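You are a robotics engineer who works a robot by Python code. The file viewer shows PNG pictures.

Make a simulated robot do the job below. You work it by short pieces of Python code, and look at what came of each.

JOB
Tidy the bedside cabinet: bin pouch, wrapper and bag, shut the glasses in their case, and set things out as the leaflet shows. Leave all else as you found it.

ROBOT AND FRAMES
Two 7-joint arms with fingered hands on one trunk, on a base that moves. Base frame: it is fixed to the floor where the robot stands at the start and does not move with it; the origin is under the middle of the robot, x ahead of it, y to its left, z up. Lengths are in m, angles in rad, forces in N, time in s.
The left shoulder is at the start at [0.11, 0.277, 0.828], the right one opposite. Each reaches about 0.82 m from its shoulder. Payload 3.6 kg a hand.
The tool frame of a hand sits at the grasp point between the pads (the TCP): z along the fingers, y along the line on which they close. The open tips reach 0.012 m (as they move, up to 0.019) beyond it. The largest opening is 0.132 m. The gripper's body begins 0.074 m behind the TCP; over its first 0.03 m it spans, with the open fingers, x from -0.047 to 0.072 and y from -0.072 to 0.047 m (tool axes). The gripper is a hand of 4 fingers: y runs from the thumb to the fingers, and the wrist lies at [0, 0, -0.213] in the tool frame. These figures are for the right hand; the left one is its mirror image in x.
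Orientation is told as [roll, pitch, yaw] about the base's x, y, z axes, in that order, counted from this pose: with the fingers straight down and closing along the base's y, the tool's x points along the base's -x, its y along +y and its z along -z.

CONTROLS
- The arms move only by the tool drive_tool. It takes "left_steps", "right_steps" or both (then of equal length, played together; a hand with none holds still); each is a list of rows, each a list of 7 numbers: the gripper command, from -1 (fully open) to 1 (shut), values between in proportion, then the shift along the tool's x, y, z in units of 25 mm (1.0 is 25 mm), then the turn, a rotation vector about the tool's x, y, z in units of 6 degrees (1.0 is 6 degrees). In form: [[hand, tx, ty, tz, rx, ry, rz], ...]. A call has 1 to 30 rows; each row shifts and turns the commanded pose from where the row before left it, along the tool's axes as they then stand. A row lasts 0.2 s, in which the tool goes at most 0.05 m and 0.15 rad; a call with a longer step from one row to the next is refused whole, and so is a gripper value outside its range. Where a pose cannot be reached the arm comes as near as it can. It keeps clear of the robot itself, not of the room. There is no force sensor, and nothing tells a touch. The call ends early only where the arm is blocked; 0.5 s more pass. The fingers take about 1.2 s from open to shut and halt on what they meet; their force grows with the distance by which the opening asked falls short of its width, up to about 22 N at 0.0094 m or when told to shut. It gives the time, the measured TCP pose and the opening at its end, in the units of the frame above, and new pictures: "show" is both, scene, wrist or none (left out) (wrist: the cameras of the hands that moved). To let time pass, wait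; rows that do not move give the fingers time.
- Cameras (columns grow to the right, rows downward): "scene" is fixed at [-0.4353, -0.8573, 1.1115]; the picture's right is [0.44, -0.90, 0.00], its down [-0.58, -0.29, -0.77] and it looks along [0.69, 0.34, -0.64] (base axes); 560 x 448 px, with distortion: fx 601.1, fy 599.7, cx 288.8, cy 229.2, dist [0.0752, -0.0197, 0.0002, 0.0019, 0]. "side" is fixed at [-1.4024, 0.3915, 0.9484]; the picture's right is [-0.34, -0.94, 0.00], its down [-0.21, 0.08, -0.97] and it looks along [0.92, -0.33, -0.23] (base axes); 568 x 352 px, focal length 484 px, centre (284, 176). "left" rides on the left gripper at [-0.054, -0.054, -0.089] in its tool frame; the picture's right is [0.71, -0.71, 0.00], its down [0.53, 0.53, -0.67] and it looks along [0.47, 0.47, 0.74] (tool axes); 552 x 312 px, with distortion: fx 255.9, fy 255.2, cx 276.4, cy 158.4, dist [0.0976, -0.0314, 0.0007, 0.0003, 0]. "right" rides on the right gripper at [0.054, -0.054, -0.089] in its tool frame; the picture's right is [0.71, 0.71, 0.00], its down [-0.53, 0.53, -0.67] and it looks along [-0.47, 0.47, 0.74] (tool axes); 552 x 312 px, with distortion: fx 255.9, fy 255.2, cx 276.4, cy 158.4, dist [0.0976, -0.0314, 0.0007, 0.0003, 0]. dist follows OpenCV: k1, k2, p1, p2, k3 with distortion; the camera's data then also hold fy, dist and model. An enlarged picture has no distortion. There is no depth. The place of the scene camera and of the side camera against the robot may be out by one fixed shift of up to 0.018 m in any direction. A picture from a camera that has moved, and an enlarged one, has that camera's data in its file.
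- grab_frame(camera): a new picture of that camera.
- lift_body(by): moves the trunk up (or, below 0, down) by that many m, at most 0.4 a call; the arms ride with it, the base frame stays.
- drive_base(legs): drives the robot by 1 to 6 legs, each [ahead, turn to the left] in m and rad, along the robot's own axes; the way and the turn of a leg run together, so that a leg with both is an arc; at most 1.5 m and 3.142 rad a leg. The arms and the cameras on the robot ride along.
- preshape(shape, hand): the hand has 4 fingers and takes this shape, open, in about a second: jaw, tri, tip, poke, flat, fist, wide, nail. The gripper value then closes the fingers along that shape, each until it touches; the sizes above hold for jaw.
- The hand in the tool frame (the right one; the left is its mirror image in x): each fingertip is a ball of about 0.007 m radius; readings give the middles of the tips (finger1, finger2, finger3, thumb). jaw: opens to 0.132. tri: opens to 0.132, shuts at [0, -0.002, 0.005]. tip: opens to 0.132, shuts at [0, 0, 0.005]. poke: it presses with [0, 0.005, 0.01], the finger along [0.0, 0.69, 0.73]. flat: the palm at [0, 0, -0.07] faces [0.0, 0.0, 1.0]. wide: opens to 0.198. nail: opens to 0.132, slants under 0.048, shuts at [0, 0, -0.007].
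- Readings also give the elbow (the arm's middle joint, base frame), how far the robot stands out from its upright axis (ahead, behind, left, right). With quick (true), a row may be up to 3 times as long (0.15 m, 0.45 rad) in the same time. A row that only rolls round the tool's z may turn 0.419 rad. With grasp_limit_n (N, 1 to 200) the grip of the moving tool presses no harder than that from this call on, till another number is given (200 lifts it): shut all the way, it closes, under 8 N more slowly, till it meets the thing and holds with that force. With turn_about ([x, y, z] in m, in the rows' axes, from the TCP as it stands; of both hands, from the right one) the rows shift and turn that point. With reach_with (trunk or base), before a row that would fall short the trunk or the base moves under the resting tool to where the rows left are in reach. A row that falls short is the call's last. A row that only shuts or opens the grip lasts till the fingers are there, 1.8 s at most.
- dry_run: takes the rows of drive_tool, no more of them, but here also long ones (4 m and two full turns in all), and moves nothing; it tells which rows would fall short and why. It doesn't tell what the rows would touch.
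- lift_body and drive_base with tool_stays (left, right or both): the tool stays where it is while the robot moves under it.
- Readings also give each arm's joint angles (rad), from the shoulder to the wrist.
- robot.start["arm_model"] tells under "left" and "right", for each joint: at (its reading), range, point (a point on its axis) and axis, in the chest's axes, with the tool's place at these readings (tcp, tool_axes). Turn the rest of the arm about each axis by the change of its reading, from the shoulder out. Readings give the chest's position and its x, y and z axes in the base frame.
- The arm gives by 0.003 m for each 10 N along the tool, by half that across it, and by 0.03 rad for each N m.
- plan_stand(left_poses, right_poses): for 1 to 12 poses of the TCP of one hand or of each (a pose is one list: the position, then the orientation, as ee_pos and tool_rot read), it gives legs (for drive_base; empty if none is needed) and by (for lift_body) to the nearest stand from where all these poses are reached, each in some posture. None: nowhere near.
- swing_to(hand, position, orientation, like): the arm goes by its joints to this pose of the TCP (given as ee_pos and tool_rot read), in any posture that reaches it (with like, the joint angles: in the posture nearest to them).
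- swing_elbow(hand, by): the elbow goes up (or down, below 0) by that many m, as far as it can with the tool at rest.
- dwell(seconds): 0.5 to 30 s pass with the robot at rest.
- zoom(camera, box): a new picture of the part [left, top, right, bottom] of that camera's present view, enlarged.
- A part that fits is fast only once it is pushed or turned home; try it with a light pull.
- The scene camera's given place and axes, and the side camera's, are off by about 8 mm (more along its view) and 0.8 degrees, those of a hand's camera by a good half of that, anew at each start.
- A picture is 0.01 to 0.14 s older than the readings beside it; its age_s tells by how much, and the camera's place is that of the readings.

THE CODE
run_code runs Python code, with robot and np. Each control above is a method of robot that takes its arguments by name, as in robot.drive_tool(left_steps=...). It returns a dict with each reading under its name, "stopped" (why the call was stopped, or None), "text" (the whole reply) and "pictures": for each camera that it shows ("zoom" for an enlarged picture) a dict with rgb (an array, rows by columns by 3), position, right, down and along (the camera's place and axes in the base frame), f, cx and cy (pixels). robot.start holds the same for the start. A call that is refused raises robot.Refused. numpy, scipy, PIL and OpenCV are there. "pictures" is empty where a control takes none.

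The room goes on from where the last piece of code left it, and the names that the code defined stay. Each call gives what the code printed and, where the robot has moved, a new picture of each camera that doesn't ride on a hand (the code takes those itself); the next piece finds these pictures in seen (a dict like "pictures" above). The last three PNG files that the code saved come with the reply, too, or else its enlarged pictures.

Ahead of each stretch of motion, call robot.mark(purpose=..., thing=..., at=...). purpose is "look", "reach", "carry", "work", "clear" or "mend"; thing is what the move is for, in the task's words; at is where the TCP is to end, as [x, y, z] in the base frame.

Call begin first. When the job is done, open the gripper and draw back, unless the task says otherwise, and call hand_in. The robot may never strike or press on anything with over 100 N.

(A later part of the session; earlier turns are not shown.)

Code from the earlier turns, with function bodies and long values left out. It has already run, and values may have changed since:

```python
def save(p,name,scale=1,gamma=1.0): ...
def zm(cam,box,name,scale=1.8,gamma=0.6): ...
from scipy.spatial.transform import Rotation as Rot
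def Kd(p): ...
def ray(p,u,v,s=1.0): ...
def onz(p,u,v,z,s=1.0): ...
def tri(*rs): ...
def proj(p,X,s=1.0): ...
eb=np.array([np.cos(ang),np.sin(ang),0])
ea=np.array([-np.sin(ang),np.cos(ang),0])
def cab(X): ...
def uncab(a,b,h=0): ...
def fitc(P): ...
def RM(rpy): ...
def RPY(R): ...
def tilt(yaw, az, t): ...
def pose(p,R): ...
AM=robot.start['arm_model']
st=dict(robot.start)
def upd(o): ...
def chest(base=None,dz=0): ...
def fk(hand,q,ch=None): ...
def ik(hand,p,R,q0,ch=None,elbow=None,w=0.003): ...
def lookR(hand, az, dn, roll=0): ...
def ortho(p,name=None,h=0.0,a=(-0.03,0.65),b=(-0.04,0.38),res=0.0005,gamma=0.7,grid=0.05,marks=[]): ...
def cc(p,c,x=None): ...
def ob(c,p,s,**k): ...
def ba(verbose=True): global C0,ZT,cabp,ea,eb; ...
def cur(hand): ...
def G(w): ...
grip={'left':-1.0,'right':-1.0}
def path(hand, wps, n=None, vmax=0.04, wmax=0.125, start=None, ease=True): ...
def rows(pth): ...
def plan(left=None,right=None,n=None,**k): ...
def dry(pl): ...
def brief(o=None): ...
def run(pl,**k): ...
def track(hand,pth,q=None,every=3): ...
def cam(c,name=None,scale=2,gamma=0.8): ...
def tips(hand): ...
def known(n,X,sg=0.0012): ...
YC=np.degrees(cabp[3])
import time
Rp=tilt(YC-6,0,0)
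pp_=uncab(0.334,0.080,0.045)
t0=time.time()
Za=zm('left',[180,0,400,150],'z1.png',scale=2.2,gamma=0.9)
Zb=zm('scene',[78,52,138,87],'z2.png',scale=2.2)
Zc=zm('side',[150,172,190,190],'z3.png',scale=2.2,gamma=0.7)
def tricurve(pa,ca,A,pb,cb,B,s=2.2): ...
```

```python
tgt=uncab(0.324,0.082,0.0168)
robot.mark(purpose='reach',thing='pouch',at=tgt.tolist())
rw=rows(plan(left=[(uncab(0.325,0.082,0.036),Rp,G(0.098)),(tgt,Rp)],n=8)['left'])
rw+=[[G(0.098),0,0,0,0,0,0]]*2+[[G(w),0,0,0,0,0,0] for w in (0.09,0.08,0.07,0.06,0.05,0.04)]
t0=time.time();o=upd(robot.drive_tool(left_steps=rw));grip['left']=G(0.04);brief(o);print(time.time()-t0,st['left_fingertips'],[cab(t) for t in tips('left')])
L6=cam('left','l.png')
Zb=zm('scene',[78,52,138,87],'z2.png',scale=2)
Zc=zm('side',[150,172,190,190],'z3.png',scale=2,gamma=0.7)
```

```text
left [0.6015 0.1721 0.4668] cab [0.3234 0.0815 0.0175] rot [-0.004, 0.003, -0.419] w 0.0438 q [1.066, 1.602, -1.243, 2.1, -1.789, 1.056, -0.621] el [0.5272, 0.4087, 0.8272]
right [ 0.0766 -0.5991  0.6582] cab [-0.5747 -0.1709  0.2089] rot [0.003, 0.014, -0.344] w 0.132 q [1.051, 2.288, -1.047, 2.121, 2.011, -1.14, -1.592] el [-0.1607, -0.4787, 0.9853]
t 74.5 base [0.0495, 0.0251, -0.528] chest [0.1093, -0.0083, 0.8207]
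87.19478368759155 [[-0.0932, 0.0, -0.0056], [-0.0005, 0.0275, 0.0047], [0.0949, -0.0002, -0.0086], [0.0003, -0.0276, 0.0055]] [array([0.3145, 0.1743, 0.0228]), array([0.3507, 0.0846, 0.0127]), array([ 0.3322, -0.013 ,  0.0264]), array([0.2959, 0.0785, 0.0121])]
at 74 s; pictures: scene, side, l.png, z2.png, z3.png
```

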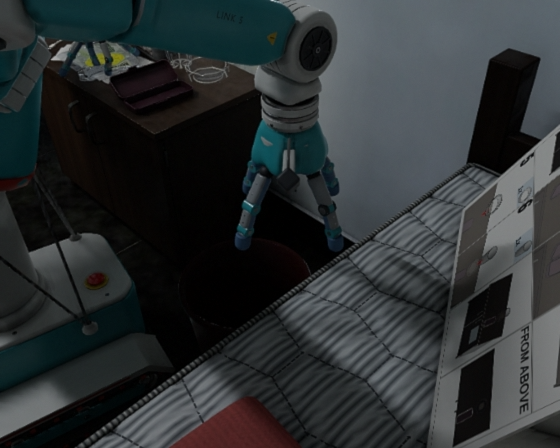

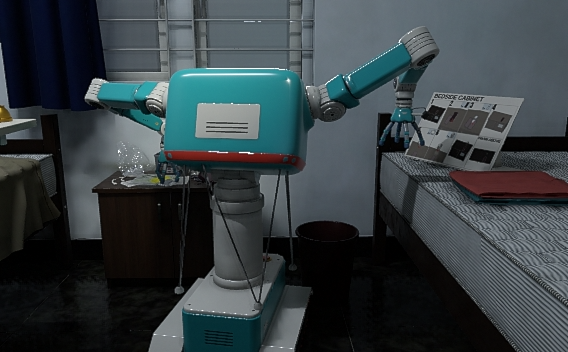

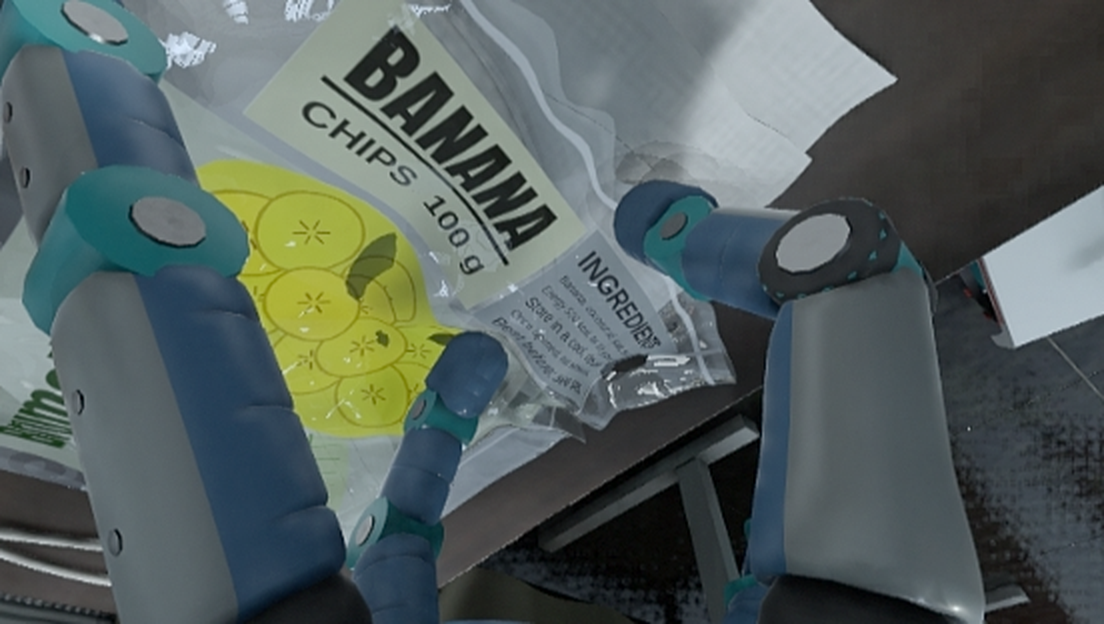

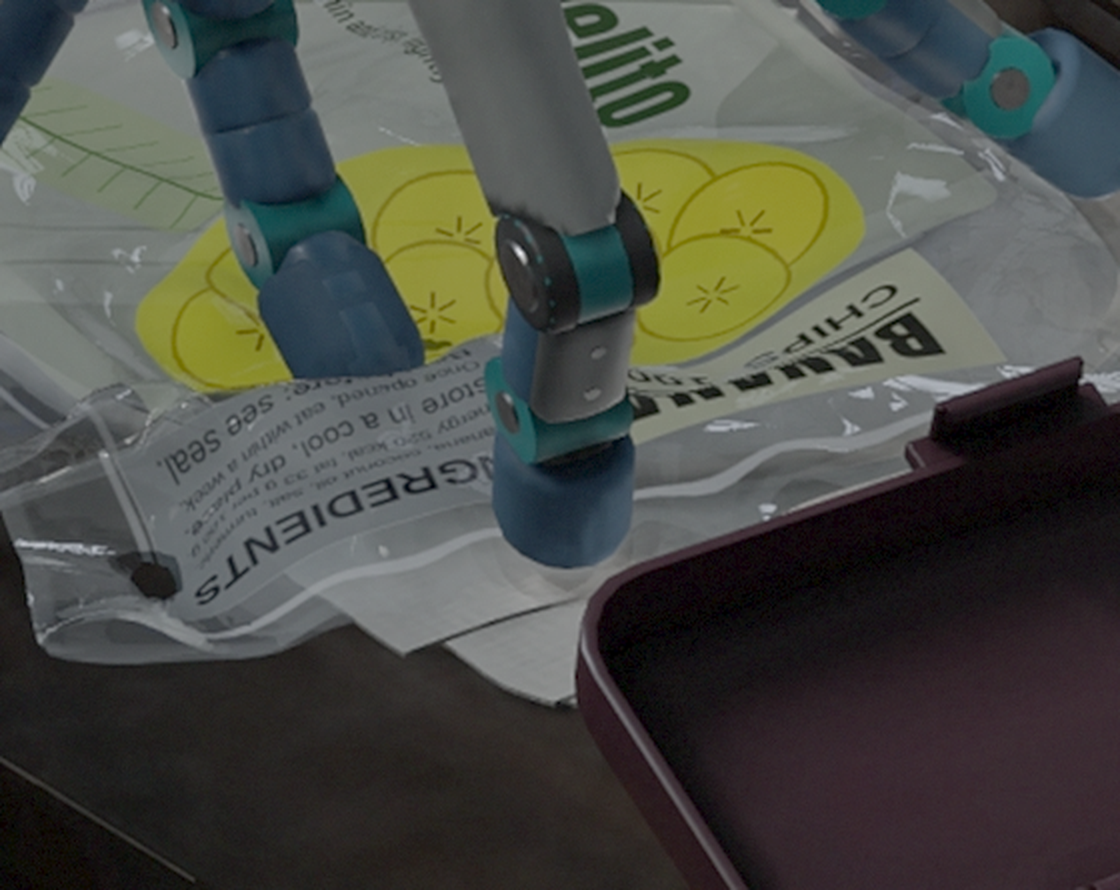

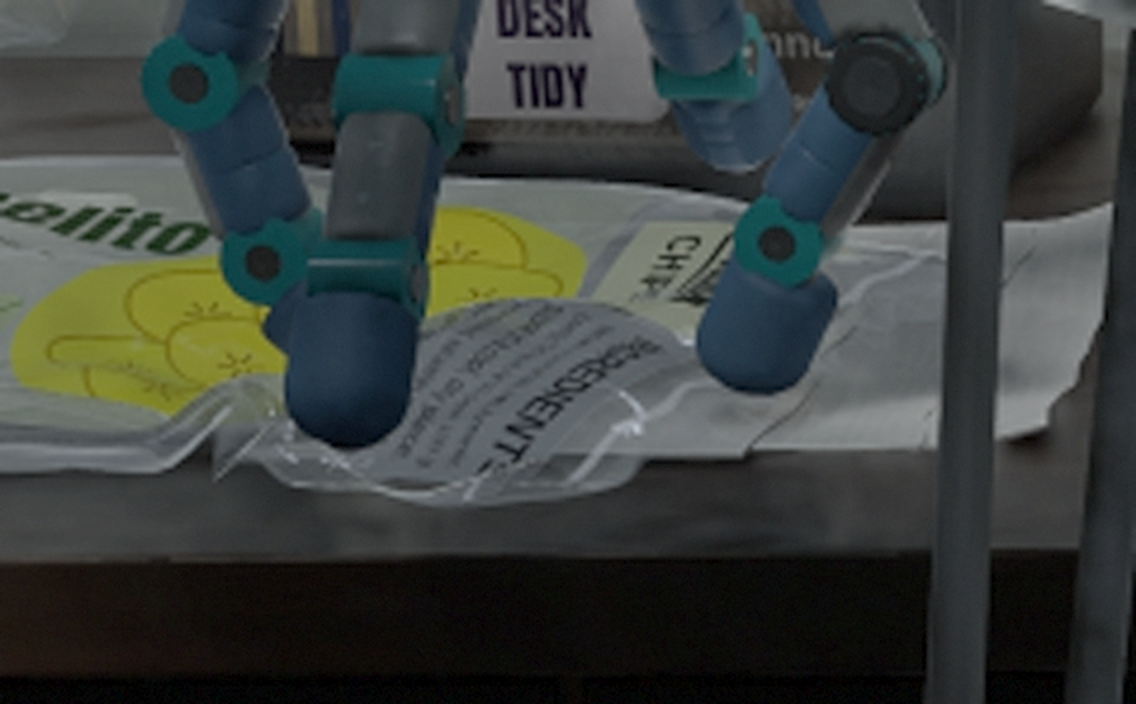

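```python
rw=[[G(0.04),0,0,0.05,0,0,0],[G(0.04),0,0,0.04,0,0,0]]+[[G(w),0,0,0,0,0,0] for w in (0.034,0.028,0.022,0.016,0.012)]
t0=time.time();o=upd(robot.drive_tool(left_steps=rw));grip['left']=G(0.012);brief(o);print(time.time()-t0,st['left_fingertips'],[cab(t) for t in tips('left')])
L6=cam('left','l.png')
Zb=zm('scene',[78,52,138,87],'z2.png',scale=2)
Zc=zm('side',[150,172,190,190],'z3.png',scale=2,gamma=0.7)
```

```text
left [0.601  0.1739 0.463 ] cab [0.3249 0.0804 0.0137] rot [-0.003, 0.007, -0.419] w 0.0151 q [1.059, 1.599, -1.246, 2.093, -1.792, 1.052, -0.623] el [0.5271, 0.4128, 0.8246]
right [ 0.0764 -0.5991  0.6577] cab [-0.5748 -0.1711  0.2084] rot [0.003, 0.014, -0.344] w 0.132 q [1.049, 2.286, -1.049, 2.121, 2.009, -1.14, -1.592] el [-0.1607, -0.4787, 0.9853]
t 76.4 base [0.0495, 0.0251, -0.528] chest [0.1091, -0.0083, 0.8207]
38.80933904647827 [[-0.0838, 0.0, -0.0006], [-0.0004, 0.0029, -0.0032], [0.0861, 0.0, -0.0023], [-0.0002, -0.0064, -0.0012]] [array([0.3169, 0.1639, 0.0137]), array([0.3278, 0.0811, 0.0169]), array([ 0.3331, -0.0052,  0.0166]), array([0.3185, 0.08  , 0.0149])]
at 76 s; pictures: scene, side, l.png, z2.png, z3.png
```

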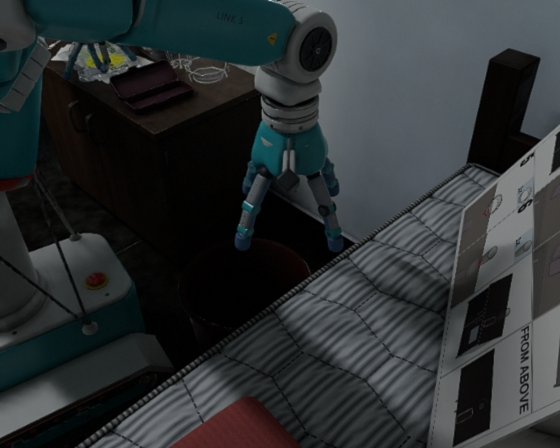

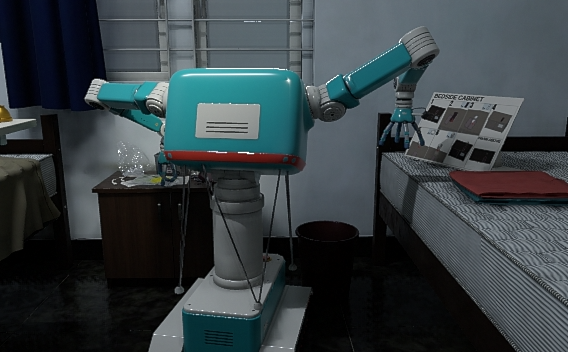

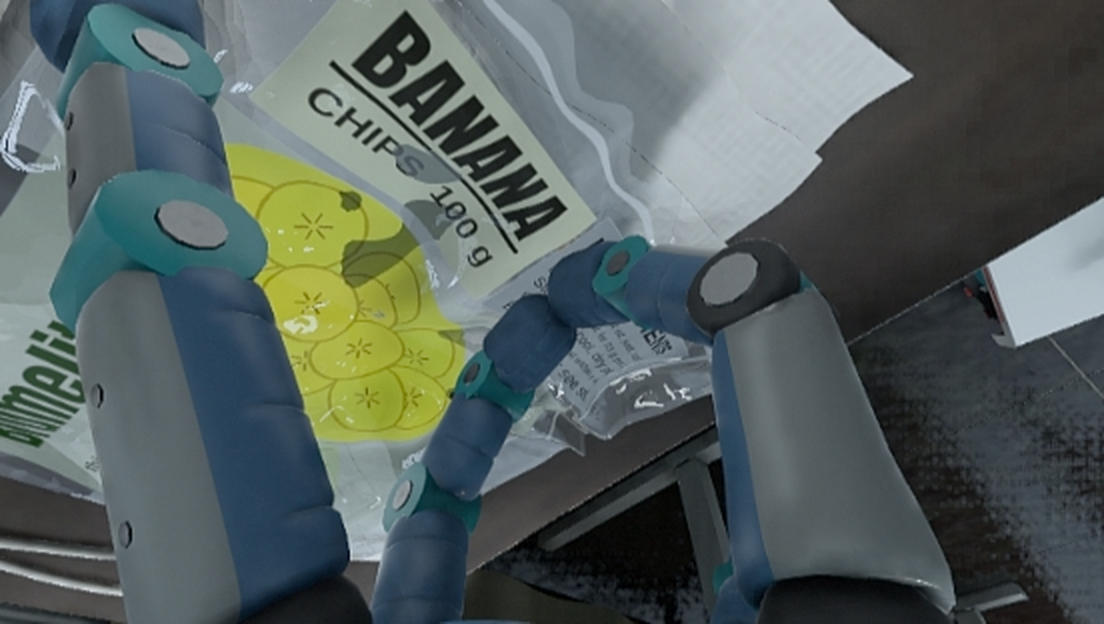

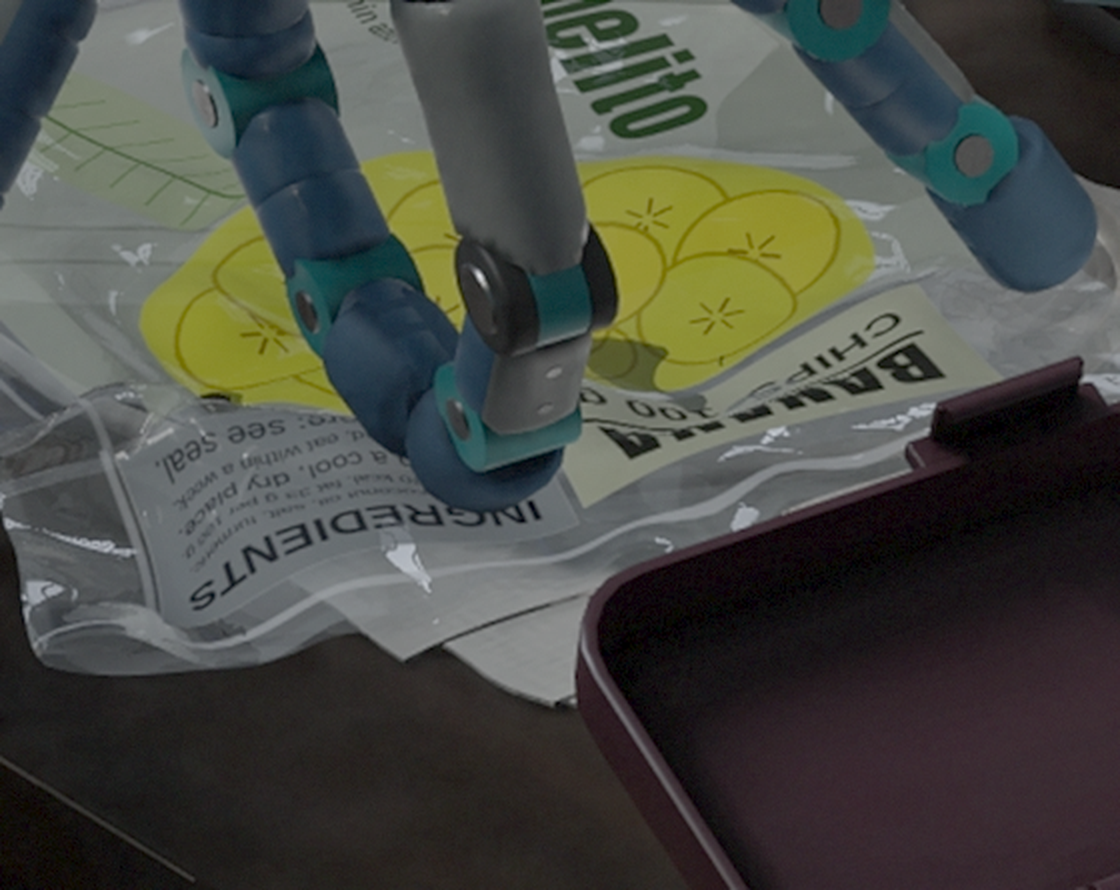

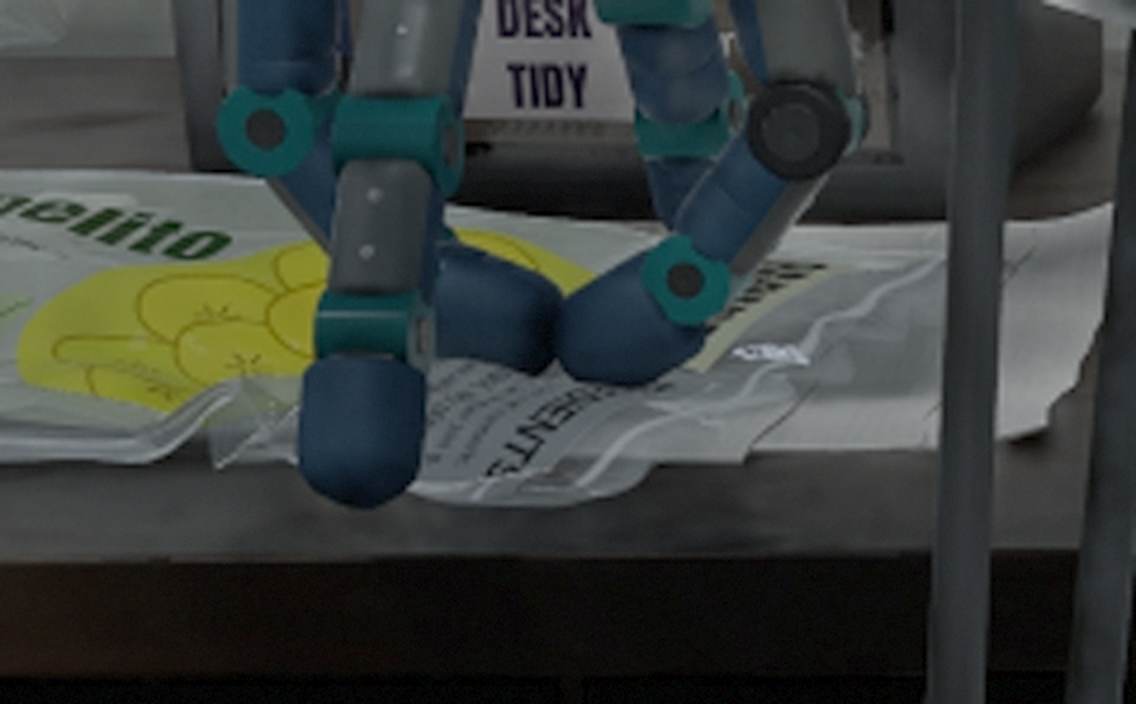

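```python
def edgeR(t,daz=0): return tilt(YC-90+daz,YC+daz,t)
def tcp_for_tip(X,R,tipv): return np.array(X)-R@np.array(tipv)
tip2=np.array([0,0.073,0.0058])
for t,b_,h_ in [(25,0.046,0.035),(25,0.046,0.009),(45,0.003,0.009)]:
    R=edgeR(t);p=tcp_for_tip(uncab(0.335,b_,h_),R,tip2)
    q,e1,e2,el=ik('left',p,R,np.array([1.0,1.7,-1.2,2.1,-1.7,1.0,-2.3]));print(t,cab(p),q,e1,e2,el,cab(p+R@[0,-0.073,0.006]),cab(p+R@[0.095,0,-0.008]))
R=edgeR(50);p=uncab(0.335,-0.012,0.0);print(ik('left',p,R,q))
R25=edgeR(25);p25=tcp_for_tip(uncab(0.335,0.046,0.035),R25,tip2)
pl=plan(left=[(uncab(0.325,0.075,0.05),None,G(0.04)),(uncab(0.33,0.01,0.06),tilt(YC-50,YC,10),-1),(p25,R25,-1)]);dry(pl);track('left',pl['left']);
```

```text
25 [ 0.335  -0.0226  0.0094] [-0.3423  1.0366 -0.0238  2.4833 -2.7076  1.202  -2.1898] 0.017352635362959445 0.018773005057118795 [0.3138 0.5087 0.6876] [ 0.335  -0.0862 -0.0269] [ 0.43   -0.026   0.0167]
25 [ 0.335  -0.0226 -0.0166] [-0.3115  1.1345 -0.18    2.4825 -2.8323  1.163  -2.0173] 0.00026164519568917306 0.0013664049259336701 [0.3365 0.5105 0.703 ] [ 0.335  -0.0862 -0.0529] [ 0.43   -0.026  -0.0093]
45 [ 0.335  -0.0527 -0.0385] [-0.6424  0.2583  0.1328  2.376  -2.8323  0.6656 -2.972 ] 0.012056221370528641 0.06261754793774091 [0.0892 0.4112 0.6317] [ 0.335  -0.1001 -0.0944] [ 0.43   -0.0584 -0.0329]
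(array([-0.5503,  0.2426,  0.194 ,  2.441 , -2.8323,  0.7434, -2.972 ]), np.float64(0.010406409768077109), np.float64(0.05223810599271167), array([0.1074, 0.4021, 0.6089]))
dry 15 left hand would fall short: row 12, 14, 15 (row 12: joint 1, 4 at its end (1 is at the shoulder); short by 0.006 m and 0.052 rad; another posture of the arm reaches the last pose; with reach_with the robot looks for a place from which the rows are in reach)
left fingertips at the last pose, as now bent (base frame): [[0.481, 0.137, 0.46], [0.51, 0.216, 0.464], [0.535, 0.299, 0.462], [0.502, 0.218, 0.458]]
0 [0.601  0.1739 0.463 ] [ 1.06  1.59 -1.25  2.09 -1.8   1.05 -0.62] 0.000 0.000 [0.5273 0.4101 0.8252]
3 [0.5839 0.1804 0.504 ] [ 1.08  1.71 -1.22  2.25 -1.8   1.08 -0.72] 0.000 0.000 [0.5115 0.4251 0.8573]
6 [0.554  0.1929 0.5086] [ 1.03  1.81 -1.25  2.42 -1.99  1.   -0.9 ] 0.000 0.000 [0.4938 0.4387 0.8762]
9 [0.5311 0.2034 0.5082] [-0.08  1.52 -0.04  2.48 -2.14  1.26 -1.35] 0.005 0.009 [0.4366 0.489  0.7921]
12 [0.5155 0.2111 0.4878] [-0.21  1.27 -0.    2.48 -2.42  1.29 -1.8 ] 0.022 0.034 [0.3825 0.5047 0.7297]
15 [0.5065 0.2162 0.4587] [-0.34  0.99 -0.    2.48 -2.7   1.22 -2.24] 0.017 0.019 [0.3039 0.5055 0.6778]
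at 76 s; pictures: scene, side
```

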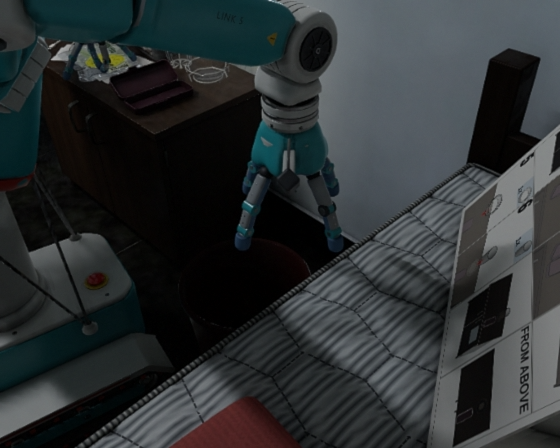

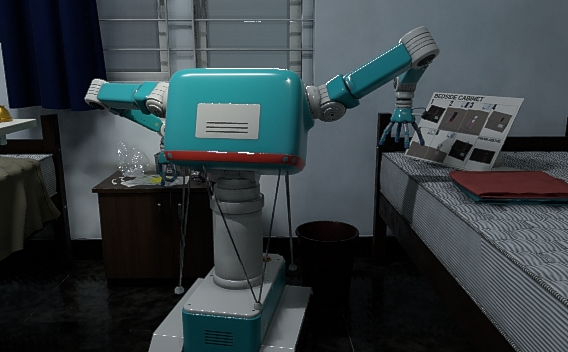

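```python
def chest2(dz,base=None):
    p,A=chest(base)
    h=base[2] if base is not None else st['robot x, y, heading'][2]
    f=np.array([np.cos(h),np.sin(h),0]);lf=np.array([-f[1],f[0],0])
    return p+[0,0,dz]-0.23*dz*f, Rot.from_rotvec(-lf*1.1*dz).as_matrix()@A
for dz in (0.06,0.1,0.14):
    ch=chest2(dz);q=np.array([0.5,1.2,-1.0,2.1,-2.0,1.0,-2.0]);print('dz',dz)
    for t,b_,h_ in [(25,0.046,0.035),(25,0.046,0.009),(40,0.003,0.009),(45,None,0)]:
        R=edgeR(t);p=tcp_for_tip(uncab(0.335,b_,h_),R,tip2) if b_ else uncab(0.335,-0.012,0.004)
        q,e1,e2,el=ik('left',p,R,q,ch,elbow=np.array([0.42,0.48,0.8]));print(t,np.round(q,2),'%.3f %.3f'%(e1,e2),el)
```

```text
dz 0.06
25 [-0.31  0.95 -0.19  2.35 -2.83  1.16 -2.22] 0.002 0.011 [0.2957 0.4981 0.7144]
25 [-0.33  0.73 -0.11  2.27 -2.83  1.15 -2.45] 0.004 0.023 [0.2503 0.4734 0.6756]
40 [-0.58  0.29  0.08  2.2  -2.83  0.69 -2.97] 0.013 0.075 [0.1065 0.4138 0.6659]
45 [-0.5   0.28  0.14  2.26 -2.83  0.75 -2.97] 0.012 0.068 [0.1256 0.4056 0.6482]
dz 0.1
25 [-0.32  0.75 -0.16  2.2  -2.83  1.12 -2.44] 0.005 0.028 [0.2548 0.4743 0.7122]
25 [-0.33  0.6  -0.1   2.11 -2.83  1.07 -2.61] 0.007 0.040 [0.2257 0.4499 0.6881]
40 [-0.55  0.31  0.03  2.04 -2.83  0.59 -2.97] 0.014 0.089 [0.1174 0.4145 0.692 ]
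45 [-0.49  0.31  0.08  2.1  -2.83  0.65 -2.97] 0.014 0.084 [0.1339 0.4081 0.6793]
dz 0.14
25 [-0.32  0.64 -0.16  2.04 -2.83  1.04 -2.57] 0.007 0.044 [0.2348 0.4538 0.7274]
25 [-0.32  0.49 -0.08  1.94 -2.83  0.99 -2.75] 0.008 0.053 [0.2094 0.4261 0.7066]
40 [-0.51  0.32 -0.02  1.86 -2.83  0.49 -2.97] 0.015 0.098 [0.1301 0.412  0.7175]
45 [-0.46  0.32  0.03  1.93 -2.83  0.53 -2.97] 0.015 0.096 [0.1444 0.4074 0.7089]
at 76 s; pictures: none, as the robot has not moved
```

```python
lo,hi=np.array(AM['left']['range']).T
res=[]
for t in (30,35,40,45):
  for daz in (0,-15,-30,-45,-60):
    for roll in (0,15,30,45):
        R=tilt(YC-90+daz+roll,YC+daz,t)
        p=tcp_for_tip(uncab(0.335,0.003,0.009),R,[0,0.032,0.005])
        q,e1,e2,el=ik('left',p,R,np.array([0.6,1.5,-1.0,2.2,-2.0,0.9,-2.2]))
        if e1<0.001 and e2<0.003:
            y=R[:,1];sp=[cab(p+R@[s*0.092,0,-0.006]) for s in(1,-1)];sp=max(sp,key=lambda v:v[1])
            print(t,daz,roll,'y(a,b,h)',np.round([y@ea,y@eb,y[2]],2),'inner spread',np.round(sp,3),np.round(q,2),'m %.2f'%min((q-lo).min(),(hi-q).min()))
```

```text
30 -15 0 y(a,b,h) [-0.22  0.84  0.5 ] inner spread [ 0.432 -0.005  0.003] [-0.53  1.21 -0.04  2.47 -2.83  0.85 -2.23] m 0.03
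30 -30 0 y(a,b,h) [-0.43  0.75  0.5 ] inner spread [0.431 0.02  0.003] [-0.62  1.38  0.03  2.39 -2.69  0.57 -2.44] m 0.13
30 -30 15 y(a,b,h) [-0.19  0.85  0.48] inner spread [ 0.431 -0.003 -0.009] [-0.6   1.29  0.04  2.41 -2.63  0.64 -2.29] m 0.10
30 -30 30 y(a,b,h) [0.06 0.9  0.43] inner spread [ 0.425 -0.025 -0.018] [-0.57  1.2   0.05  2.43 -2.59  0.72 -2.13] m 0.08
30 -30 45 y(a,b,h) [0.31 0.88 0.35] inner spread [ 0.243 -0.014  0.04 ] [-0.54  1.12  0.07  2.45 -2.56  0.8  -1.94] m 0.06
30 -45 0 y(a,b,h) [-0.61  0.61  0.5 ] inner spread [0.424 0.045 0.003] [-0.68  1.6   0.04  2.28 -2.51  0.3  -2.67] m 0.23
30 -45 15 y(a,b,h) [-0.41  0.77  0.48] inner spread [ 0.429  0.023 -0.009] [-0.67  1.51  0.06  2.31 -2.41  0.38 -2.57] m 0.20
30 -45 30 y(a,b,h) [-0.18  0.88  0.43] inner spread [ 0.429 -0.001 -0.018] [-0.64  1.4   0.08  2.34 -2.33  0.48 -2.44] m 0.18
30 -45 45 y(a,b,h) [0.07 0.93 0.35] inner spread [ 0.423 -0.025 -0.025] [-0.61  1.3   0.11  2.36 -2.29  0.58 -2.27] m 0.15
30 -60 15 y(a,b,h) [-0.6   0.64  0.48] inner spread [ 0.421  0.046 -0.009] [-0.61  1.86 -0.13  2.2  -2.48  0.04 -2.51] m 0.31
30 -60 30 y(a,b,h) [-0.4   0.81  0.43] inner spread [ 0.427  0.023 -0.018] [-0.68  1.81 -0.05  2.23 -2.31  0.09 -2.44] m 0.28
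30 -60 45 y(a,b,h) [-0.18  0.92  0.35] inner spread [ 0.427 -0.001 -0.025] [-0.69  1.7   0.03  2.26 -2.04  0.21 -2.5 ] m 0.26
35 -15 0 y(a,b,h) [-0.21  0.79  0.57] inner spread [ 0.432 -0.005 -0.   ] [-0.57  0.96  0.04  2.46 -2.83  0.81 -2.48] m 0.03
35 -15 15 y(a,b,h) [0.05 0.83 0.55] inner spread [ 0.426 -0.026 -0.013] [-0.55  0.91  0.03  2.47 -2.83  0.85 -2.26] m 0.03
35 -30 0 y(a,b,h) [-0.41  0.71  0.57] inner spread [ 0.431  0.021 -0.   ] [-0.65  1.27  0.03  2.36 -2.74  0.5  -2.5 ] m 0.12
35 -30 15 y(a,b,h) [-0.17  0.81  0.55] inner spread [ 0.43  -0.001 -0.013] [-0.63  1.19  0.05  2.38 -2.68  0.56 -2.36] m 0.13
35 -30 30 y(a,b,h) [0.08 0.86 0.5 ] inner spread [ 0.423 -0.023 -0.024] [-0.61  1.11  0.06  2.41 -2.62  0.63 -2.21] m 0.11
35 -30 45 y(a,b,h) [0.32 0.86 0.41] inner spread [ 0.245 -0.016  0.042] [-0.58  1.02  0.08  2.43 -2.58  0.7  -2.03] m 0.08
35 -45 0 y(a,b,h) [-0.58  0.58  0.57] inner spread [ 0.423  0.045 -0.   ] [-0.69  1.53  0.01  2.25 -2.57  0.21 -2.69] m 0.26
35 -45 15 y(a,b,h) [-0.38  0.74  0.55] inner spread [ 0.428  0.024 -0.013] [-0.68  1.46  0.03  2.28 -2.46  0.27 -2.58] m 0.24
35 -45 30 y(a,b,h) [-0.15  0.86  0.5 ] inner spread [ 0.427  0.001 -0.024] [-0.67  1.37  0.06  2.3  -2.36  0.35 -2.47] m 0.21
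35 -45 45 y(a,b,h) [0.09 0.91 0.41] inner spread [ 0.42  -0.022 -0.032] [-0.65  1.28  0.09  2.33 -2.28  0.45 -2.33] m 0.18
35 -60 0 y(a,b,h) [-0.71  0.41  0.57] inner spread [ 0.409  0.066 -0.   ] [-0.45  1.84 -0.34  2.14 -2.31 -0.1  -2.97] m 0.03
35 -60 15 y(a,b,h) [-0.56  0.62  0.55] inner spread [ 0.42   0.047 -0.013] [-0.48  1.84 -0.32  2.17 -2.06 -0.1  -2.97] m 0.03
40 -15 0 y(a,b,h) [-0.2   0.74  0.64] inner spread [ 0.432 -0.004 -0.003] [-0.59  0.79  0.07  2.43 -2.83  0.72 -2.66] m 0.03
40 -15 15 y(a,b,h) [0.06 0.78 0.62] inner spread [ 0.426 -0.023 -0.018] [-0.58  0.74  0.07  2.44 -2.83  0.76 -2.44] m 0.03
40 -15 30 y(a,b,h) [0.31 0.77 0.56] inner spread [ 0.241 -0.015  0.029] [-0.56  0.69  0.06  2.46 -2.83  0.8  -2.21] m 0.03
40 -15 45 y(a,b,h) [0.54 0.71 0.45] inner spread [0.244 0.005 0.045] [-0.54  0.66  0.06  2.48 -2.83  0.85 -1.98] m 0.03
40 -30 0 y(a,b,h) [-0.38  0.66  0.64] inner spread [ 0.43   0.022 -0.003] [-0.66  1.17  0.04  2.33 -2.78  0.41 -2.57] m 0.08
40 -30 15 y(a,b,h) [-0.15  0.77  0.62] inner spread [ 0.429  0.001 -0.018] [-0.65  1.1   0.05  2.35 -2.7   0.46 -2.44] m 0.16
40 -30 30 y(a,b,h) [0.1  0.82 0.56] inner spread [ 0.422 -0.02  -0.03 ] [-0.63  1.02  0.07  2.38 -2.64  0.52 -2.29] m 0.14
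40 -30 45 y(a,b,h) [0.34 0.82 0.45] inner spread [ 0.246 -0.019  0.045] [-0.61  0.94  0.09  2.4  -2.58  0.59 -2.13] m 0.11
40 -45 0 y(a,b,h) [-0.54  0.54  0.64] inner spread [ 0.422  0.046 -0.003] [-0.68  1.46 -0.01  2.21 -2.6   0.12 -2.73] m 0.26
40 -45 15 y(a,b,h) [-0.34  0.71  0.62] inner spread [ 0.427  0.025 -0.018] [-0.68  1.41  0.    2.24 -2.49  0.16 -2.62] m 0.28
40 -45 30 y(a,b,h) [-0.12  0.82  0.56] inner spread [ 0.425  0.003 -0.03 ] [-0.68  1.35  0.03  2.27 -2.38  0.22 -2.5 ] m 0.25
40 -45 45 y(a,b,h) [0.12 0.88 0.45] inner spread [ 0.417 -0.019 -0.039] [-0.67  1.27  0.06  2.29 -2.28  0.3  -2.38] m 0.22
40 -60 0 y(a,b,h) [-0.66  0.38  0.64] inner spread [ 0.408  0.067 -0.003] [-0.4   1.8  -0.42  2.1  -2.36 -0.21 -2.97] m 0.03
40 -60 15 y(a,b,h) [-0.51  0.59  0.62] inner spread [ 0.418  0.048 -0.018] [-0.17  1.84 -0.69  2.14 -2.09 -0.24 -2.97] m 0.03
40 -60 30 y(a,b,h) [-0.32  0.76  0.56] inner spread [ 0.422  0.026 -0.03 ] [ 0.27  1.88 -1.18  2.19 -1.91 -0.28 -2.9 ] m 0.10
40 -60 45 y(a,b,h) [-0.12  0.88  0.45] inner spread [ 0.421  0.003 -0.039] [ 0.29  1.88 -1.2   2.22 -1.82 -0.27 -2.73] m 0.27
45 0 30 y(a,b,h) [0.5  0.61 0.61] inner spread [0.239 0.008 0.03 ] [-0.45 -0.18  0.28  2.48 -2.83  0.97 -2.88] m 0.03
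45 -15 0 y(a,b,h) [-0.18  0.68  0.71] inner spread [ 0.432 -0.003 -0.006] [-0.61  0.67  0.09  2.39 -2.83  0.61 -2.78] m 0.03
45 -15 15 y(a,b,h) [0.07 0.73 0.68] inner spread [ 0.425 -0.021 -0.022] [-0.6   0.63  0.08  2.41 -2.83  0.64 -2.56] m 0.03
45 -15 30 y(a,b,h) [0.32 0.72 0.61] inner spread [ 0.241 -0.017  0.03 ] [-0.59  0.59  0.08  2.43 -2.83  0.68 -2.33] m 0.03
45 -15 45 y(a,b,h) [0.55 0.67 0.5 ] inner spread [0.245 0.002 0.047] [-0.57  0.55  0.07  2.45 -2.83  0.72 -2.09] m 0.03
45 -30 0 y(a,b,h) [-0.35  0.61  0.71] inner spread [ 0.43   0.023 -0.006] [-0.66  1.08  0.03  2.29 -2.79  0.31 -2.66] m 0.07
45 -30 15 y(a,b,h) [-0.12  0.72  0.68] inner spread [ 0.428  0.003 -0.022] [-0.66  1.02  0.04  2.31 -2.71  0.35 -2.52] m 0.16
45 -30 30 y(a,b,h) [0.13 0.78 0.61] inner spread [ 0.42  -0.017 -0.035] [-0.65  0.95  0.06  2.34 -2.63  0.41 -2.38] m 0.18
45 -30 45 y(a,b,h) [0.36 0.79 0.5 ] inner spread [ 0.248 -0.022  0.047] [-0.63  0.88  0.08  2.36 -2.57  0.47 -2.22] m 0.15
45 -45 0 y(a,b,h) [-0.5   0.5   0.71] inner spread [ 0.422  0.047 -0.006] [-0.66  1.4  -0.04  2.17 -2.61  0.02 -2.79] m 0.21
45 -45 15 y(a,b,h) [-0.3   0.67  0.68] inner spread [ 0.425  0.027 -0.022] [-0.67  1.37 -0.03  2.19 -2.5   0.05 -2.67] m 0.32
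45 -45 30 y(a,b,h) [-0.08  0.79  0.61] inner spread [ 0.422  0.006 -0.035] [-0.67  1.33 -0.02  2.22 -2.38  0.09 -2.54] m 0.29
45 -60 0 y(a,b,h) [-0.61  0.35  0.71] inner spread [ 0.407  0.067 -0.006] [-0.34  1.75 -0.5   2.05 -2.4  -0.31 -2.97] m 0.03
45 -60 15 y(a,b,h) [-0.46  0.57  0.68] inner spread [ 0.416  0.05  -0.022] [ 0.06  1.82 -0.98  2.1  -2.13 -0.38 -2.97] m 0.03
45 -60 30 y(a,b,h) [-0.28  0.74  0.61] inner spread [ 0.419  0.028 -0.035] [ 0.22  1.84 -1.16  2.14 -2.04 -0.39 -2.81] m 0.19
45 -60 45 y(a,b,h) [-0.08  0.86  0.5 ] inner spread [ 0.417  0.005 -0.045] [ 0.23  1.85 -1.19  2.17 -1.97 -0.38 -2.62] m 0.34
at 76 s; pictures: none, as the robot has not moved
```

```python
Re=tilt(YC-90-35+40,YC-35,35);print('y',Re[:,1]@ea,Re[:,1]@eb,Re[2,1])
pA=tcp_for_tip(uncab(0.338,0.046,0.045),Re,tip2)
for b_,h_ in [(0.046,0.045),(0.046,0.009),(0.004,0.009)]:
    p=tcp_for_tip(uncab(0.338,b_,h_),Re,tip2);print(cab(p),[np.round(cab(p+Re@v),3) for v in ([0,-0.073,0.006],[0.096,0,-0.009],[-0.096,0,-0.009],[-0.054,-0.054,-0.089])],ik('left',p,Re,np.array([0.6,1.5,-1.0,2.2,-2.0,0.9,-2.2])))
robot.mark(purpose='mend',thing='pouch',at=pA.tolist())
rw=[[G(0.02),0,0,-z/25,0,0,0] for z in (2,3,4,5,6,6,6)]
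t0=time.time();o=upd(robot.drive_tool(left_steps=rw));grip['left']=G(0.02);brief(o)
pl=plan(left=[(uncab(0.335,0.02,0.062),tilt(YC-50,YC-35,15),-1),(pA,Re,-1)],vmax=0.02,wmax=0.09);dry(pl);track('left',pl['left']);
print([np.round(min([cab(p+R@v) for v in ([0,-0.073,0.006],[0,0.073,0.006],[0.096,0,-0.009],[-0.096,0,-0.009])],key=lambda c:c[2] if c[1]>-0.012 else 1),3) for p,R in zip(*pl['left'][:2])])
```

```text
y 0.1666176293218861 0.882711363168794 0.43938504177070514
[ 0.3277 -0.0212  0.0177] [array([ 0.314, -0.083, -0.019]), array([ 0.42 , -0.025, -0.01 ]), array([ 0.241, -0.026,  0.06 ]), array([ 0.298, -0.111,  0.087])] (array([-0.6163,  1.1187,  0.1577,  2.4353, -2.4358,  0.6547, -2.2108]), np.float64(0.00010249846756986695), np.float64(0.00013557410745651755), array([0.2882, 0.5333, 0.7491]))
[ 0.3277 -0.0212 -0.0183] [array([ 0.314, -0.083, -0.055]), array([ 0.42 , -0.025, -0.046]), array([ 0.241, -0.026,  0.024]), array([ 0.298, -0.111,  0.051])] (array([-0.5383,  1.1404, -0.0064,  2.3432, -2.5668,  0.573 , -2.131 ]), np.float64(8.555884756204499e-05), np.float64(0.00018682049057146594), array([0.3023, 0.5288, 0.7377]))
[ 0.3277 -0.0632 -0.0183] [array([ 0.314, -0.125, -0.055]), array([ 0.42 , -0.067, -0.046]), array([ 0.241, -0.068,  0.024]), array([ 0.298, -0.153,  0.051])] (array([-0.6823,  1.0373,  0.0271,  2.4009, -2.6153,  0.548 , -2.2157]), np.float64(8.702072434236325e-05), np.float64(0.0001836689894141489), array([0.2544, 0.5333, 0.7438]))
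left [0.6018 0.1743 0.4961] cab [0.3255 0.0811 0.0468] rot [-0.004, 0.002, -0.422] w 0.0194 q [1.098, 1.663, -1.204, 2.143, -1.721, 1.096, -0.641] el [0.5193, 0.4181, 0.8467]
right [ 0.0766 -0.599   0.6581] cab [-0.5746 -0.1709  0.2088] rot [0.003, 0.014, -0.344] w 0.132 q [1.051, 2.288, -1.047, 2.121, 2.011, -1.14, -1.592] el [-0.1607, -0.4787, 0.9853]
t 78.3 base [0.0495, 0.0251, -0.528] chest [0.1093, -0.0083, 0.8207]
dry 18 left hand would fall short: row 15, 16, 17, 18 (row 15: joint 3, 4 at its end (1 is at the shoulder); short by 0.009 m and 0.087 rad; another posture of the arm reaches the last pose; with reach_with the robot looks for a place from which the rows are in reach)
left fingertips at the last pose, as now bent (base frame): [[0.474, 0.129, 0.512], [0.523, 0.204, 0.471], [0.532, 0.297, 0.44], [0.494, 0.208, 0.457]]
0 [0.6018 0.1743 0.4961] [ 1.09  1.66 -1.21  2.14 -1.73  1.09 -0.64] 0.000 0.000 [0.5207 0.4169 0.8451]
3 [0.5861 0.1846 0.5055] [ 1.06  1.76 -1.22  2.26 -1.81  0.99 -0.78] 0.000 0.000 [0.503  0.4323 0.8667]
6 [0.5679 0.1949 0.5104] [ 1.    1.87 -1.25  2.38 -1.93  0.84 -0.95] 0.000 0.000 [0.4823 0.4453 0.89  ]
9 [0.5505 0.2018 0.5113] [ 0.94  1.96 -1.29  2.45 -2.08  0.68 -1.12] 0.000 0.000 [0.4649 0.4529 0.9091]
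12 [0.5339 0.2055 0.5062] [-0.16  2.13 -0.4   2.48 -2.71  0.43 -0.7 ] 0.001 0.002 [0.4756 0.4194 0.9485]
15 [0.5181 0.2081 0.4881] [-0.79  1.7   0.23  2.47 -2.76  0.54 -1.25] 0.000 0.000 [0.4139 0.4986 0.8683]
18 [0.5056 0.2089 0.467 ] [-0.67  1.45  0.05  2.43 -2.83  0.48 -1.63] 0.000 0.000 [0.36   0.5267 0.8153]
[array([0.398, 0.088, 0.04 ]), array([0.399, 0.088, 0.043]), array([0.4  , 0.087, 0.047]), array([0.4  , 0.085, 0.05 ]), array([0.399, 0.084, 0.052]), array([0.268, 0.016, 0.054]), array([0.272, 0.004, 0.054]), array([ 0.276, -0.007,  0.054]), array([0.389, 0.079, 0.059]), array([0.385, 0.078, 0.06 ]), array([0.38 , 0.076, 0.062]), array([0.375, 0.073, 0.064]), array([0.37 , 0.07 , 0.064]), array([0.365, 0.067, 0.063]), array([0.359, 0.063, 0.06 ]), array([0.353, 0.058, 0.057]), array([0.347, 0.054, 0.052]), array([0.341, 0.049, 0.047]), array([0.338, 0.046, 0.045])]
at 78 s; pictures: scene, side
```

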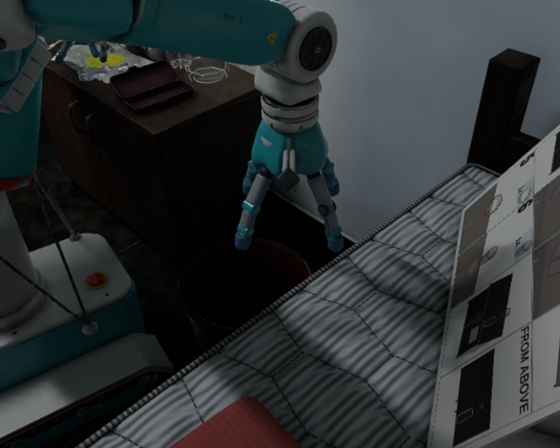

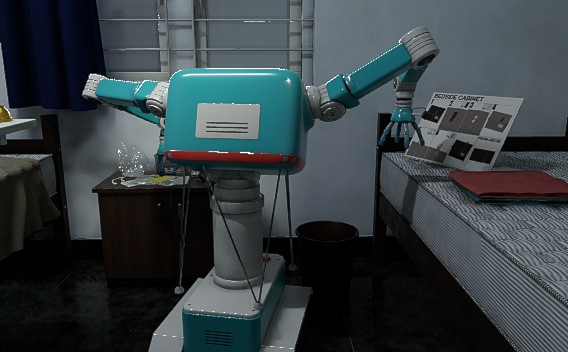

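```python
robot.mark(purpose='mend',thing='pouch',at=cur('left')[0].tolist())
t0=time.time();o=upd(robot.lift_body(by=0.09,tool_stays='left'));brief(o);print(time.time()-t0,st['chest axes'])
pl=plan(left=[(uncab(0.335,0.02,0.055),tilt(YC-50,YC-35,15),-1),(pA,Re,-1)],vmax=0.02,wmax=0.1);dry(pl);q=track('left',pl['left'])
pB=tcp_for_tip(uncab(0.338,0.046,0.009),Re,tip2);pC=tcp_for_tip(uncab(0.338,0.004,0.009),Re,tip2)
pl2=plan(left=[(uncab(0.335,0.02,0.055),tilt(YC-50,YC-35,15),-1),(pA,Re,-1),(pB,Re),(pC,Re)],vmax=0.02,wmax=0.1);dry(pl2);q=track('left',pl2['left'],every=50)
L7=cam('left','l.png');ortho(cc(L7,'left'),'o3.png',a=(0.26,0.52),b=(-0.02,0.16),res=0.00025,grid=0.02,h=0.003);
```

```text
left [0.6008 0.1753 0.4958] cab [0.3262 0.0798 0.0465] rot [-0.005, 0.005, -0.42] w 0.0194 q [0.974, 1.396, -1.368, 1.885, -1.859, 0.983, -0.656] el [0.5228, 0.3972, 0.8756]
right [ 0.0766 -0.5976  0.7485] cab [-0.5733 -0.1713  0.2992] rot [0.001, 0.012, -0.346] w 0.132 q [0.855, 2.155, -0.915, 2.046, 1.972, -1.197, -1.545] el [-0.1698, -0.4862, 1.0581]
t 80.4 base [0.0495, 0.0251, -0.528] chest [0.0883, 0.0056, 0.9108]
2.5620999336242676 [[0.844, -0.4963, -0.2031], [0.5069, 0.862, -0.0001], [0.1751, -0.1029, 0.9792]]
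dry 17 every row is in reach
left fingertips at the last pose, as now bent (base frame): [[0.474, 0.128, 0.511], [0.524, 0.203, 0.47], [0.533, 0.296, 0.44], [0.495, 0.208, 0.457]]
0 [0.6008 0.1753 0.4958] [ 0.97  1.39 -1.37  1.88 -1.86  0.98 -0.65] 0.000 0.000 [0.5222 0.3985 0.8755]
3 [0.5845 0.1858 0.5013] [ 0.93  1.47 -1.39  2.01 -2.    0.89 -0.76] 0.000 0.000 [0.5106 0.4174 0.8897]
6 [0.5657 0.1961 0.5039] [ 0.88  1.55 -1.42  2.13 -2.17  0.77 -0.9 ] 0.000 0.000 [0.4965 0.4357 0.9036]
9 [0.5476 0.2025 0.5043] [ 0.81  1.62 -1.45  2.2  -2.36  0.64 -1.03] 0.000 0.000 [0.484  0.4494 0.9139]
12 [0.5302 0.2062 0.4971] [ 0.64  1.63 -1.41  2.26 -2.82  0.57 -0.94] 0.000 0.000 [0.4696 0.4633 0.908 ]
15 [0.5136 0.2086 0.4785] [-0.2   1.38 -0.54  2.2  -2.83  0.54 -1.54] 0.000 0.000 [0.3793 0.5149 0.8366]
17 [0.5056 0.2089 0.467 ] [-0.32  1.25 -0.43  2.16 -2.83  0.46 -1.81] 0.000 0.000 [0.3416 0.5228 0.8114]
dry 21 every row is in reach
left fingertips at the last pose, as now bent (base frame): [[0.435, 0.142, 0.475], [0.485, 0.217, 0.434], [0.494, 0.31, 0.404], [0.455, 0.221, 0.421]]
0 [0.6008 0.1753 0.4958] [ 0.97  1.39 -1.37  1.88 -1.86  0.98 -0.65] 0.000 0.000 [0.5222 0.3985 0.8755]
21 [0.4658 0.2223 0.431 ] [-0.45  1.05 -0.37  2.09 -2.83  0.43 -2.04] 0.000 0.000 [0.2794 0.5237 0.7772]
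at 80 s; pictures: scene, side, l.png, o3.png
```

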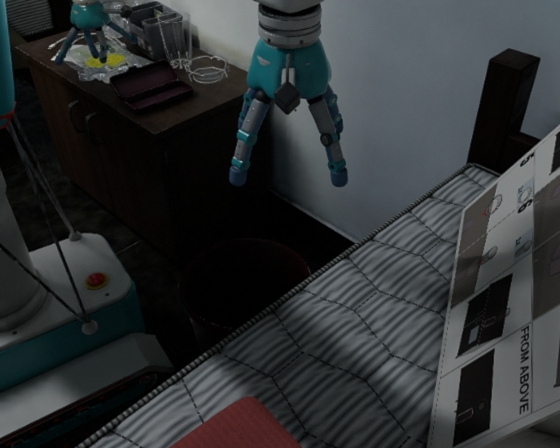

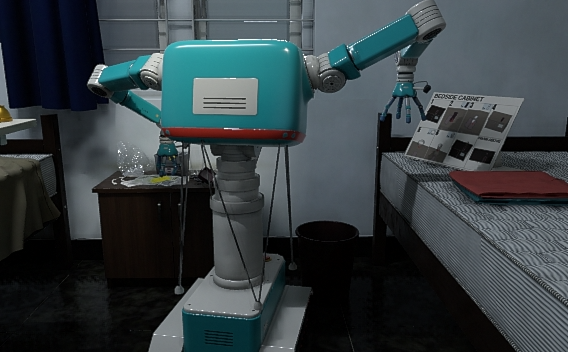

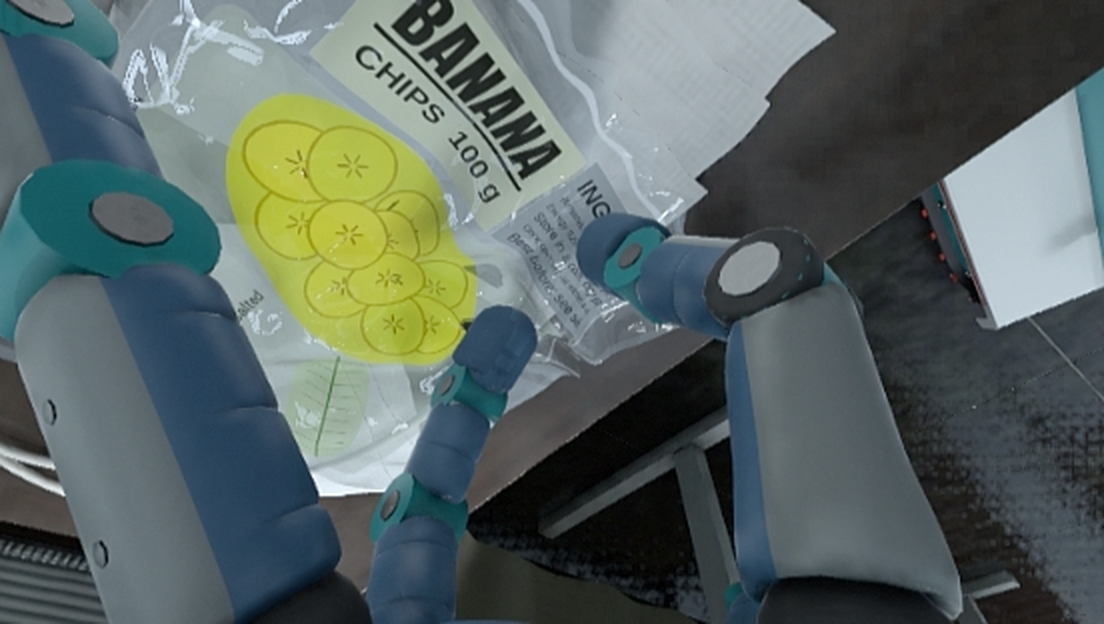

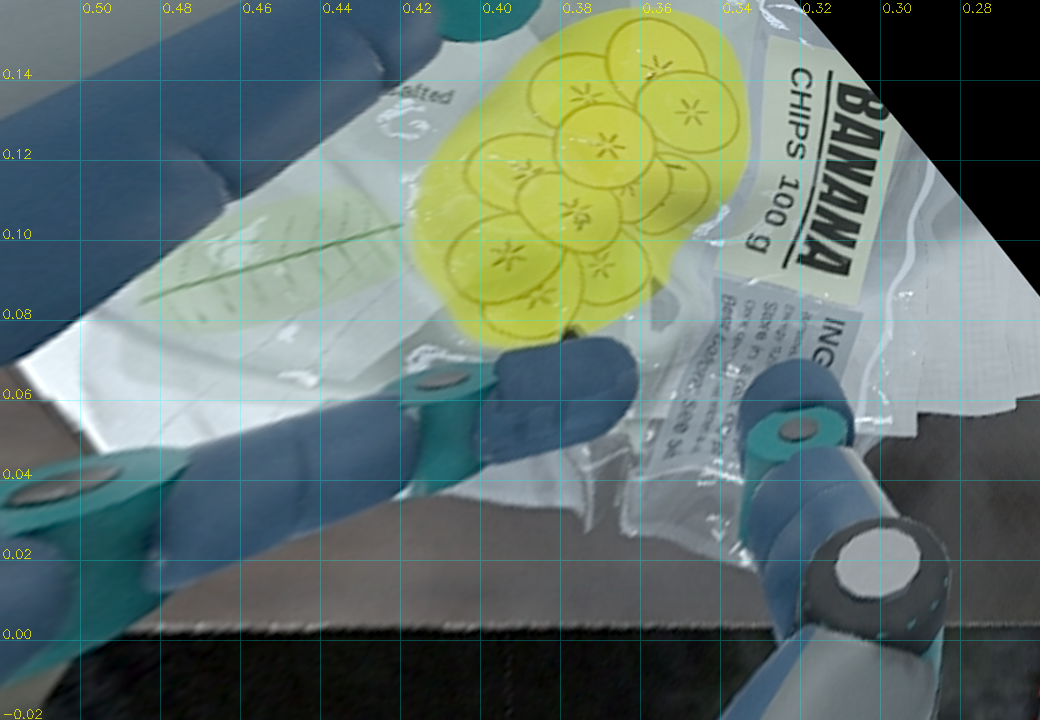

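```python
robot.mark(purpose='reach',thing='pouch',at=pA.tolist())
t0=time.time();run(pl);print(time.time()-t0,st['left_fingertips'],[cab(t) for t in tips('left')])
L7=cam('left','l.png');ortho(cc(L7,'left'),'o3.png',a=(0.26,0.46),b=(-0.02,0.12),res=0.0002,grid=0.02,h=0.002,marks=[cab(t) for t in tips('left')]);zm('scene',[50,45,130,100],'z3.png');
```

```text
left err mm [ 0.6282 -0.2059 -0.1086] deg 0.15
left [0.5062 0.2087 0.4669] cab [ 0.3277 -0.0205  0.0176] rot [0.493, -0.377, -1.901] w 0.131 q [-0.302, 1.286, -0.459, 2.161, -2.88, 0.456, -1.731] el [0.3504, 0.5198, 0.8186]
right [ 0.0763 -0.5976  0.7487] cab [-0.5734 -0.1716  0.2994] rot [0.001, 0.01, -0.346] w 0.132 q [0.838, 2.159, -0.901, 2.046, 1.977, -1.19, -1.548] el [-0.1678, -0.4887, 1.0607]
t 84.3 base [0.0495, 0.0251, -0.528] chest [0.088, 0.0057, 0.911]
3.8786542415618896 [[-0.096, 0.0002, -0.01], [-0.0006, 0.0731, 0.0057], [0.0959, -0.0001, -0.0092], [0.0002, -0.0733, 0.0049]] [array([ 0.2418, -0.0256,  0.0612]), array([0.3376, 0.0467, 0.0453]), array([ 0.4199, -0.0243, -0.0102]), array([ 0.314 , -0.0828, -0.0188])]
at 84 s; pictures: scene, side, l.png, o3.png, z3.png
```

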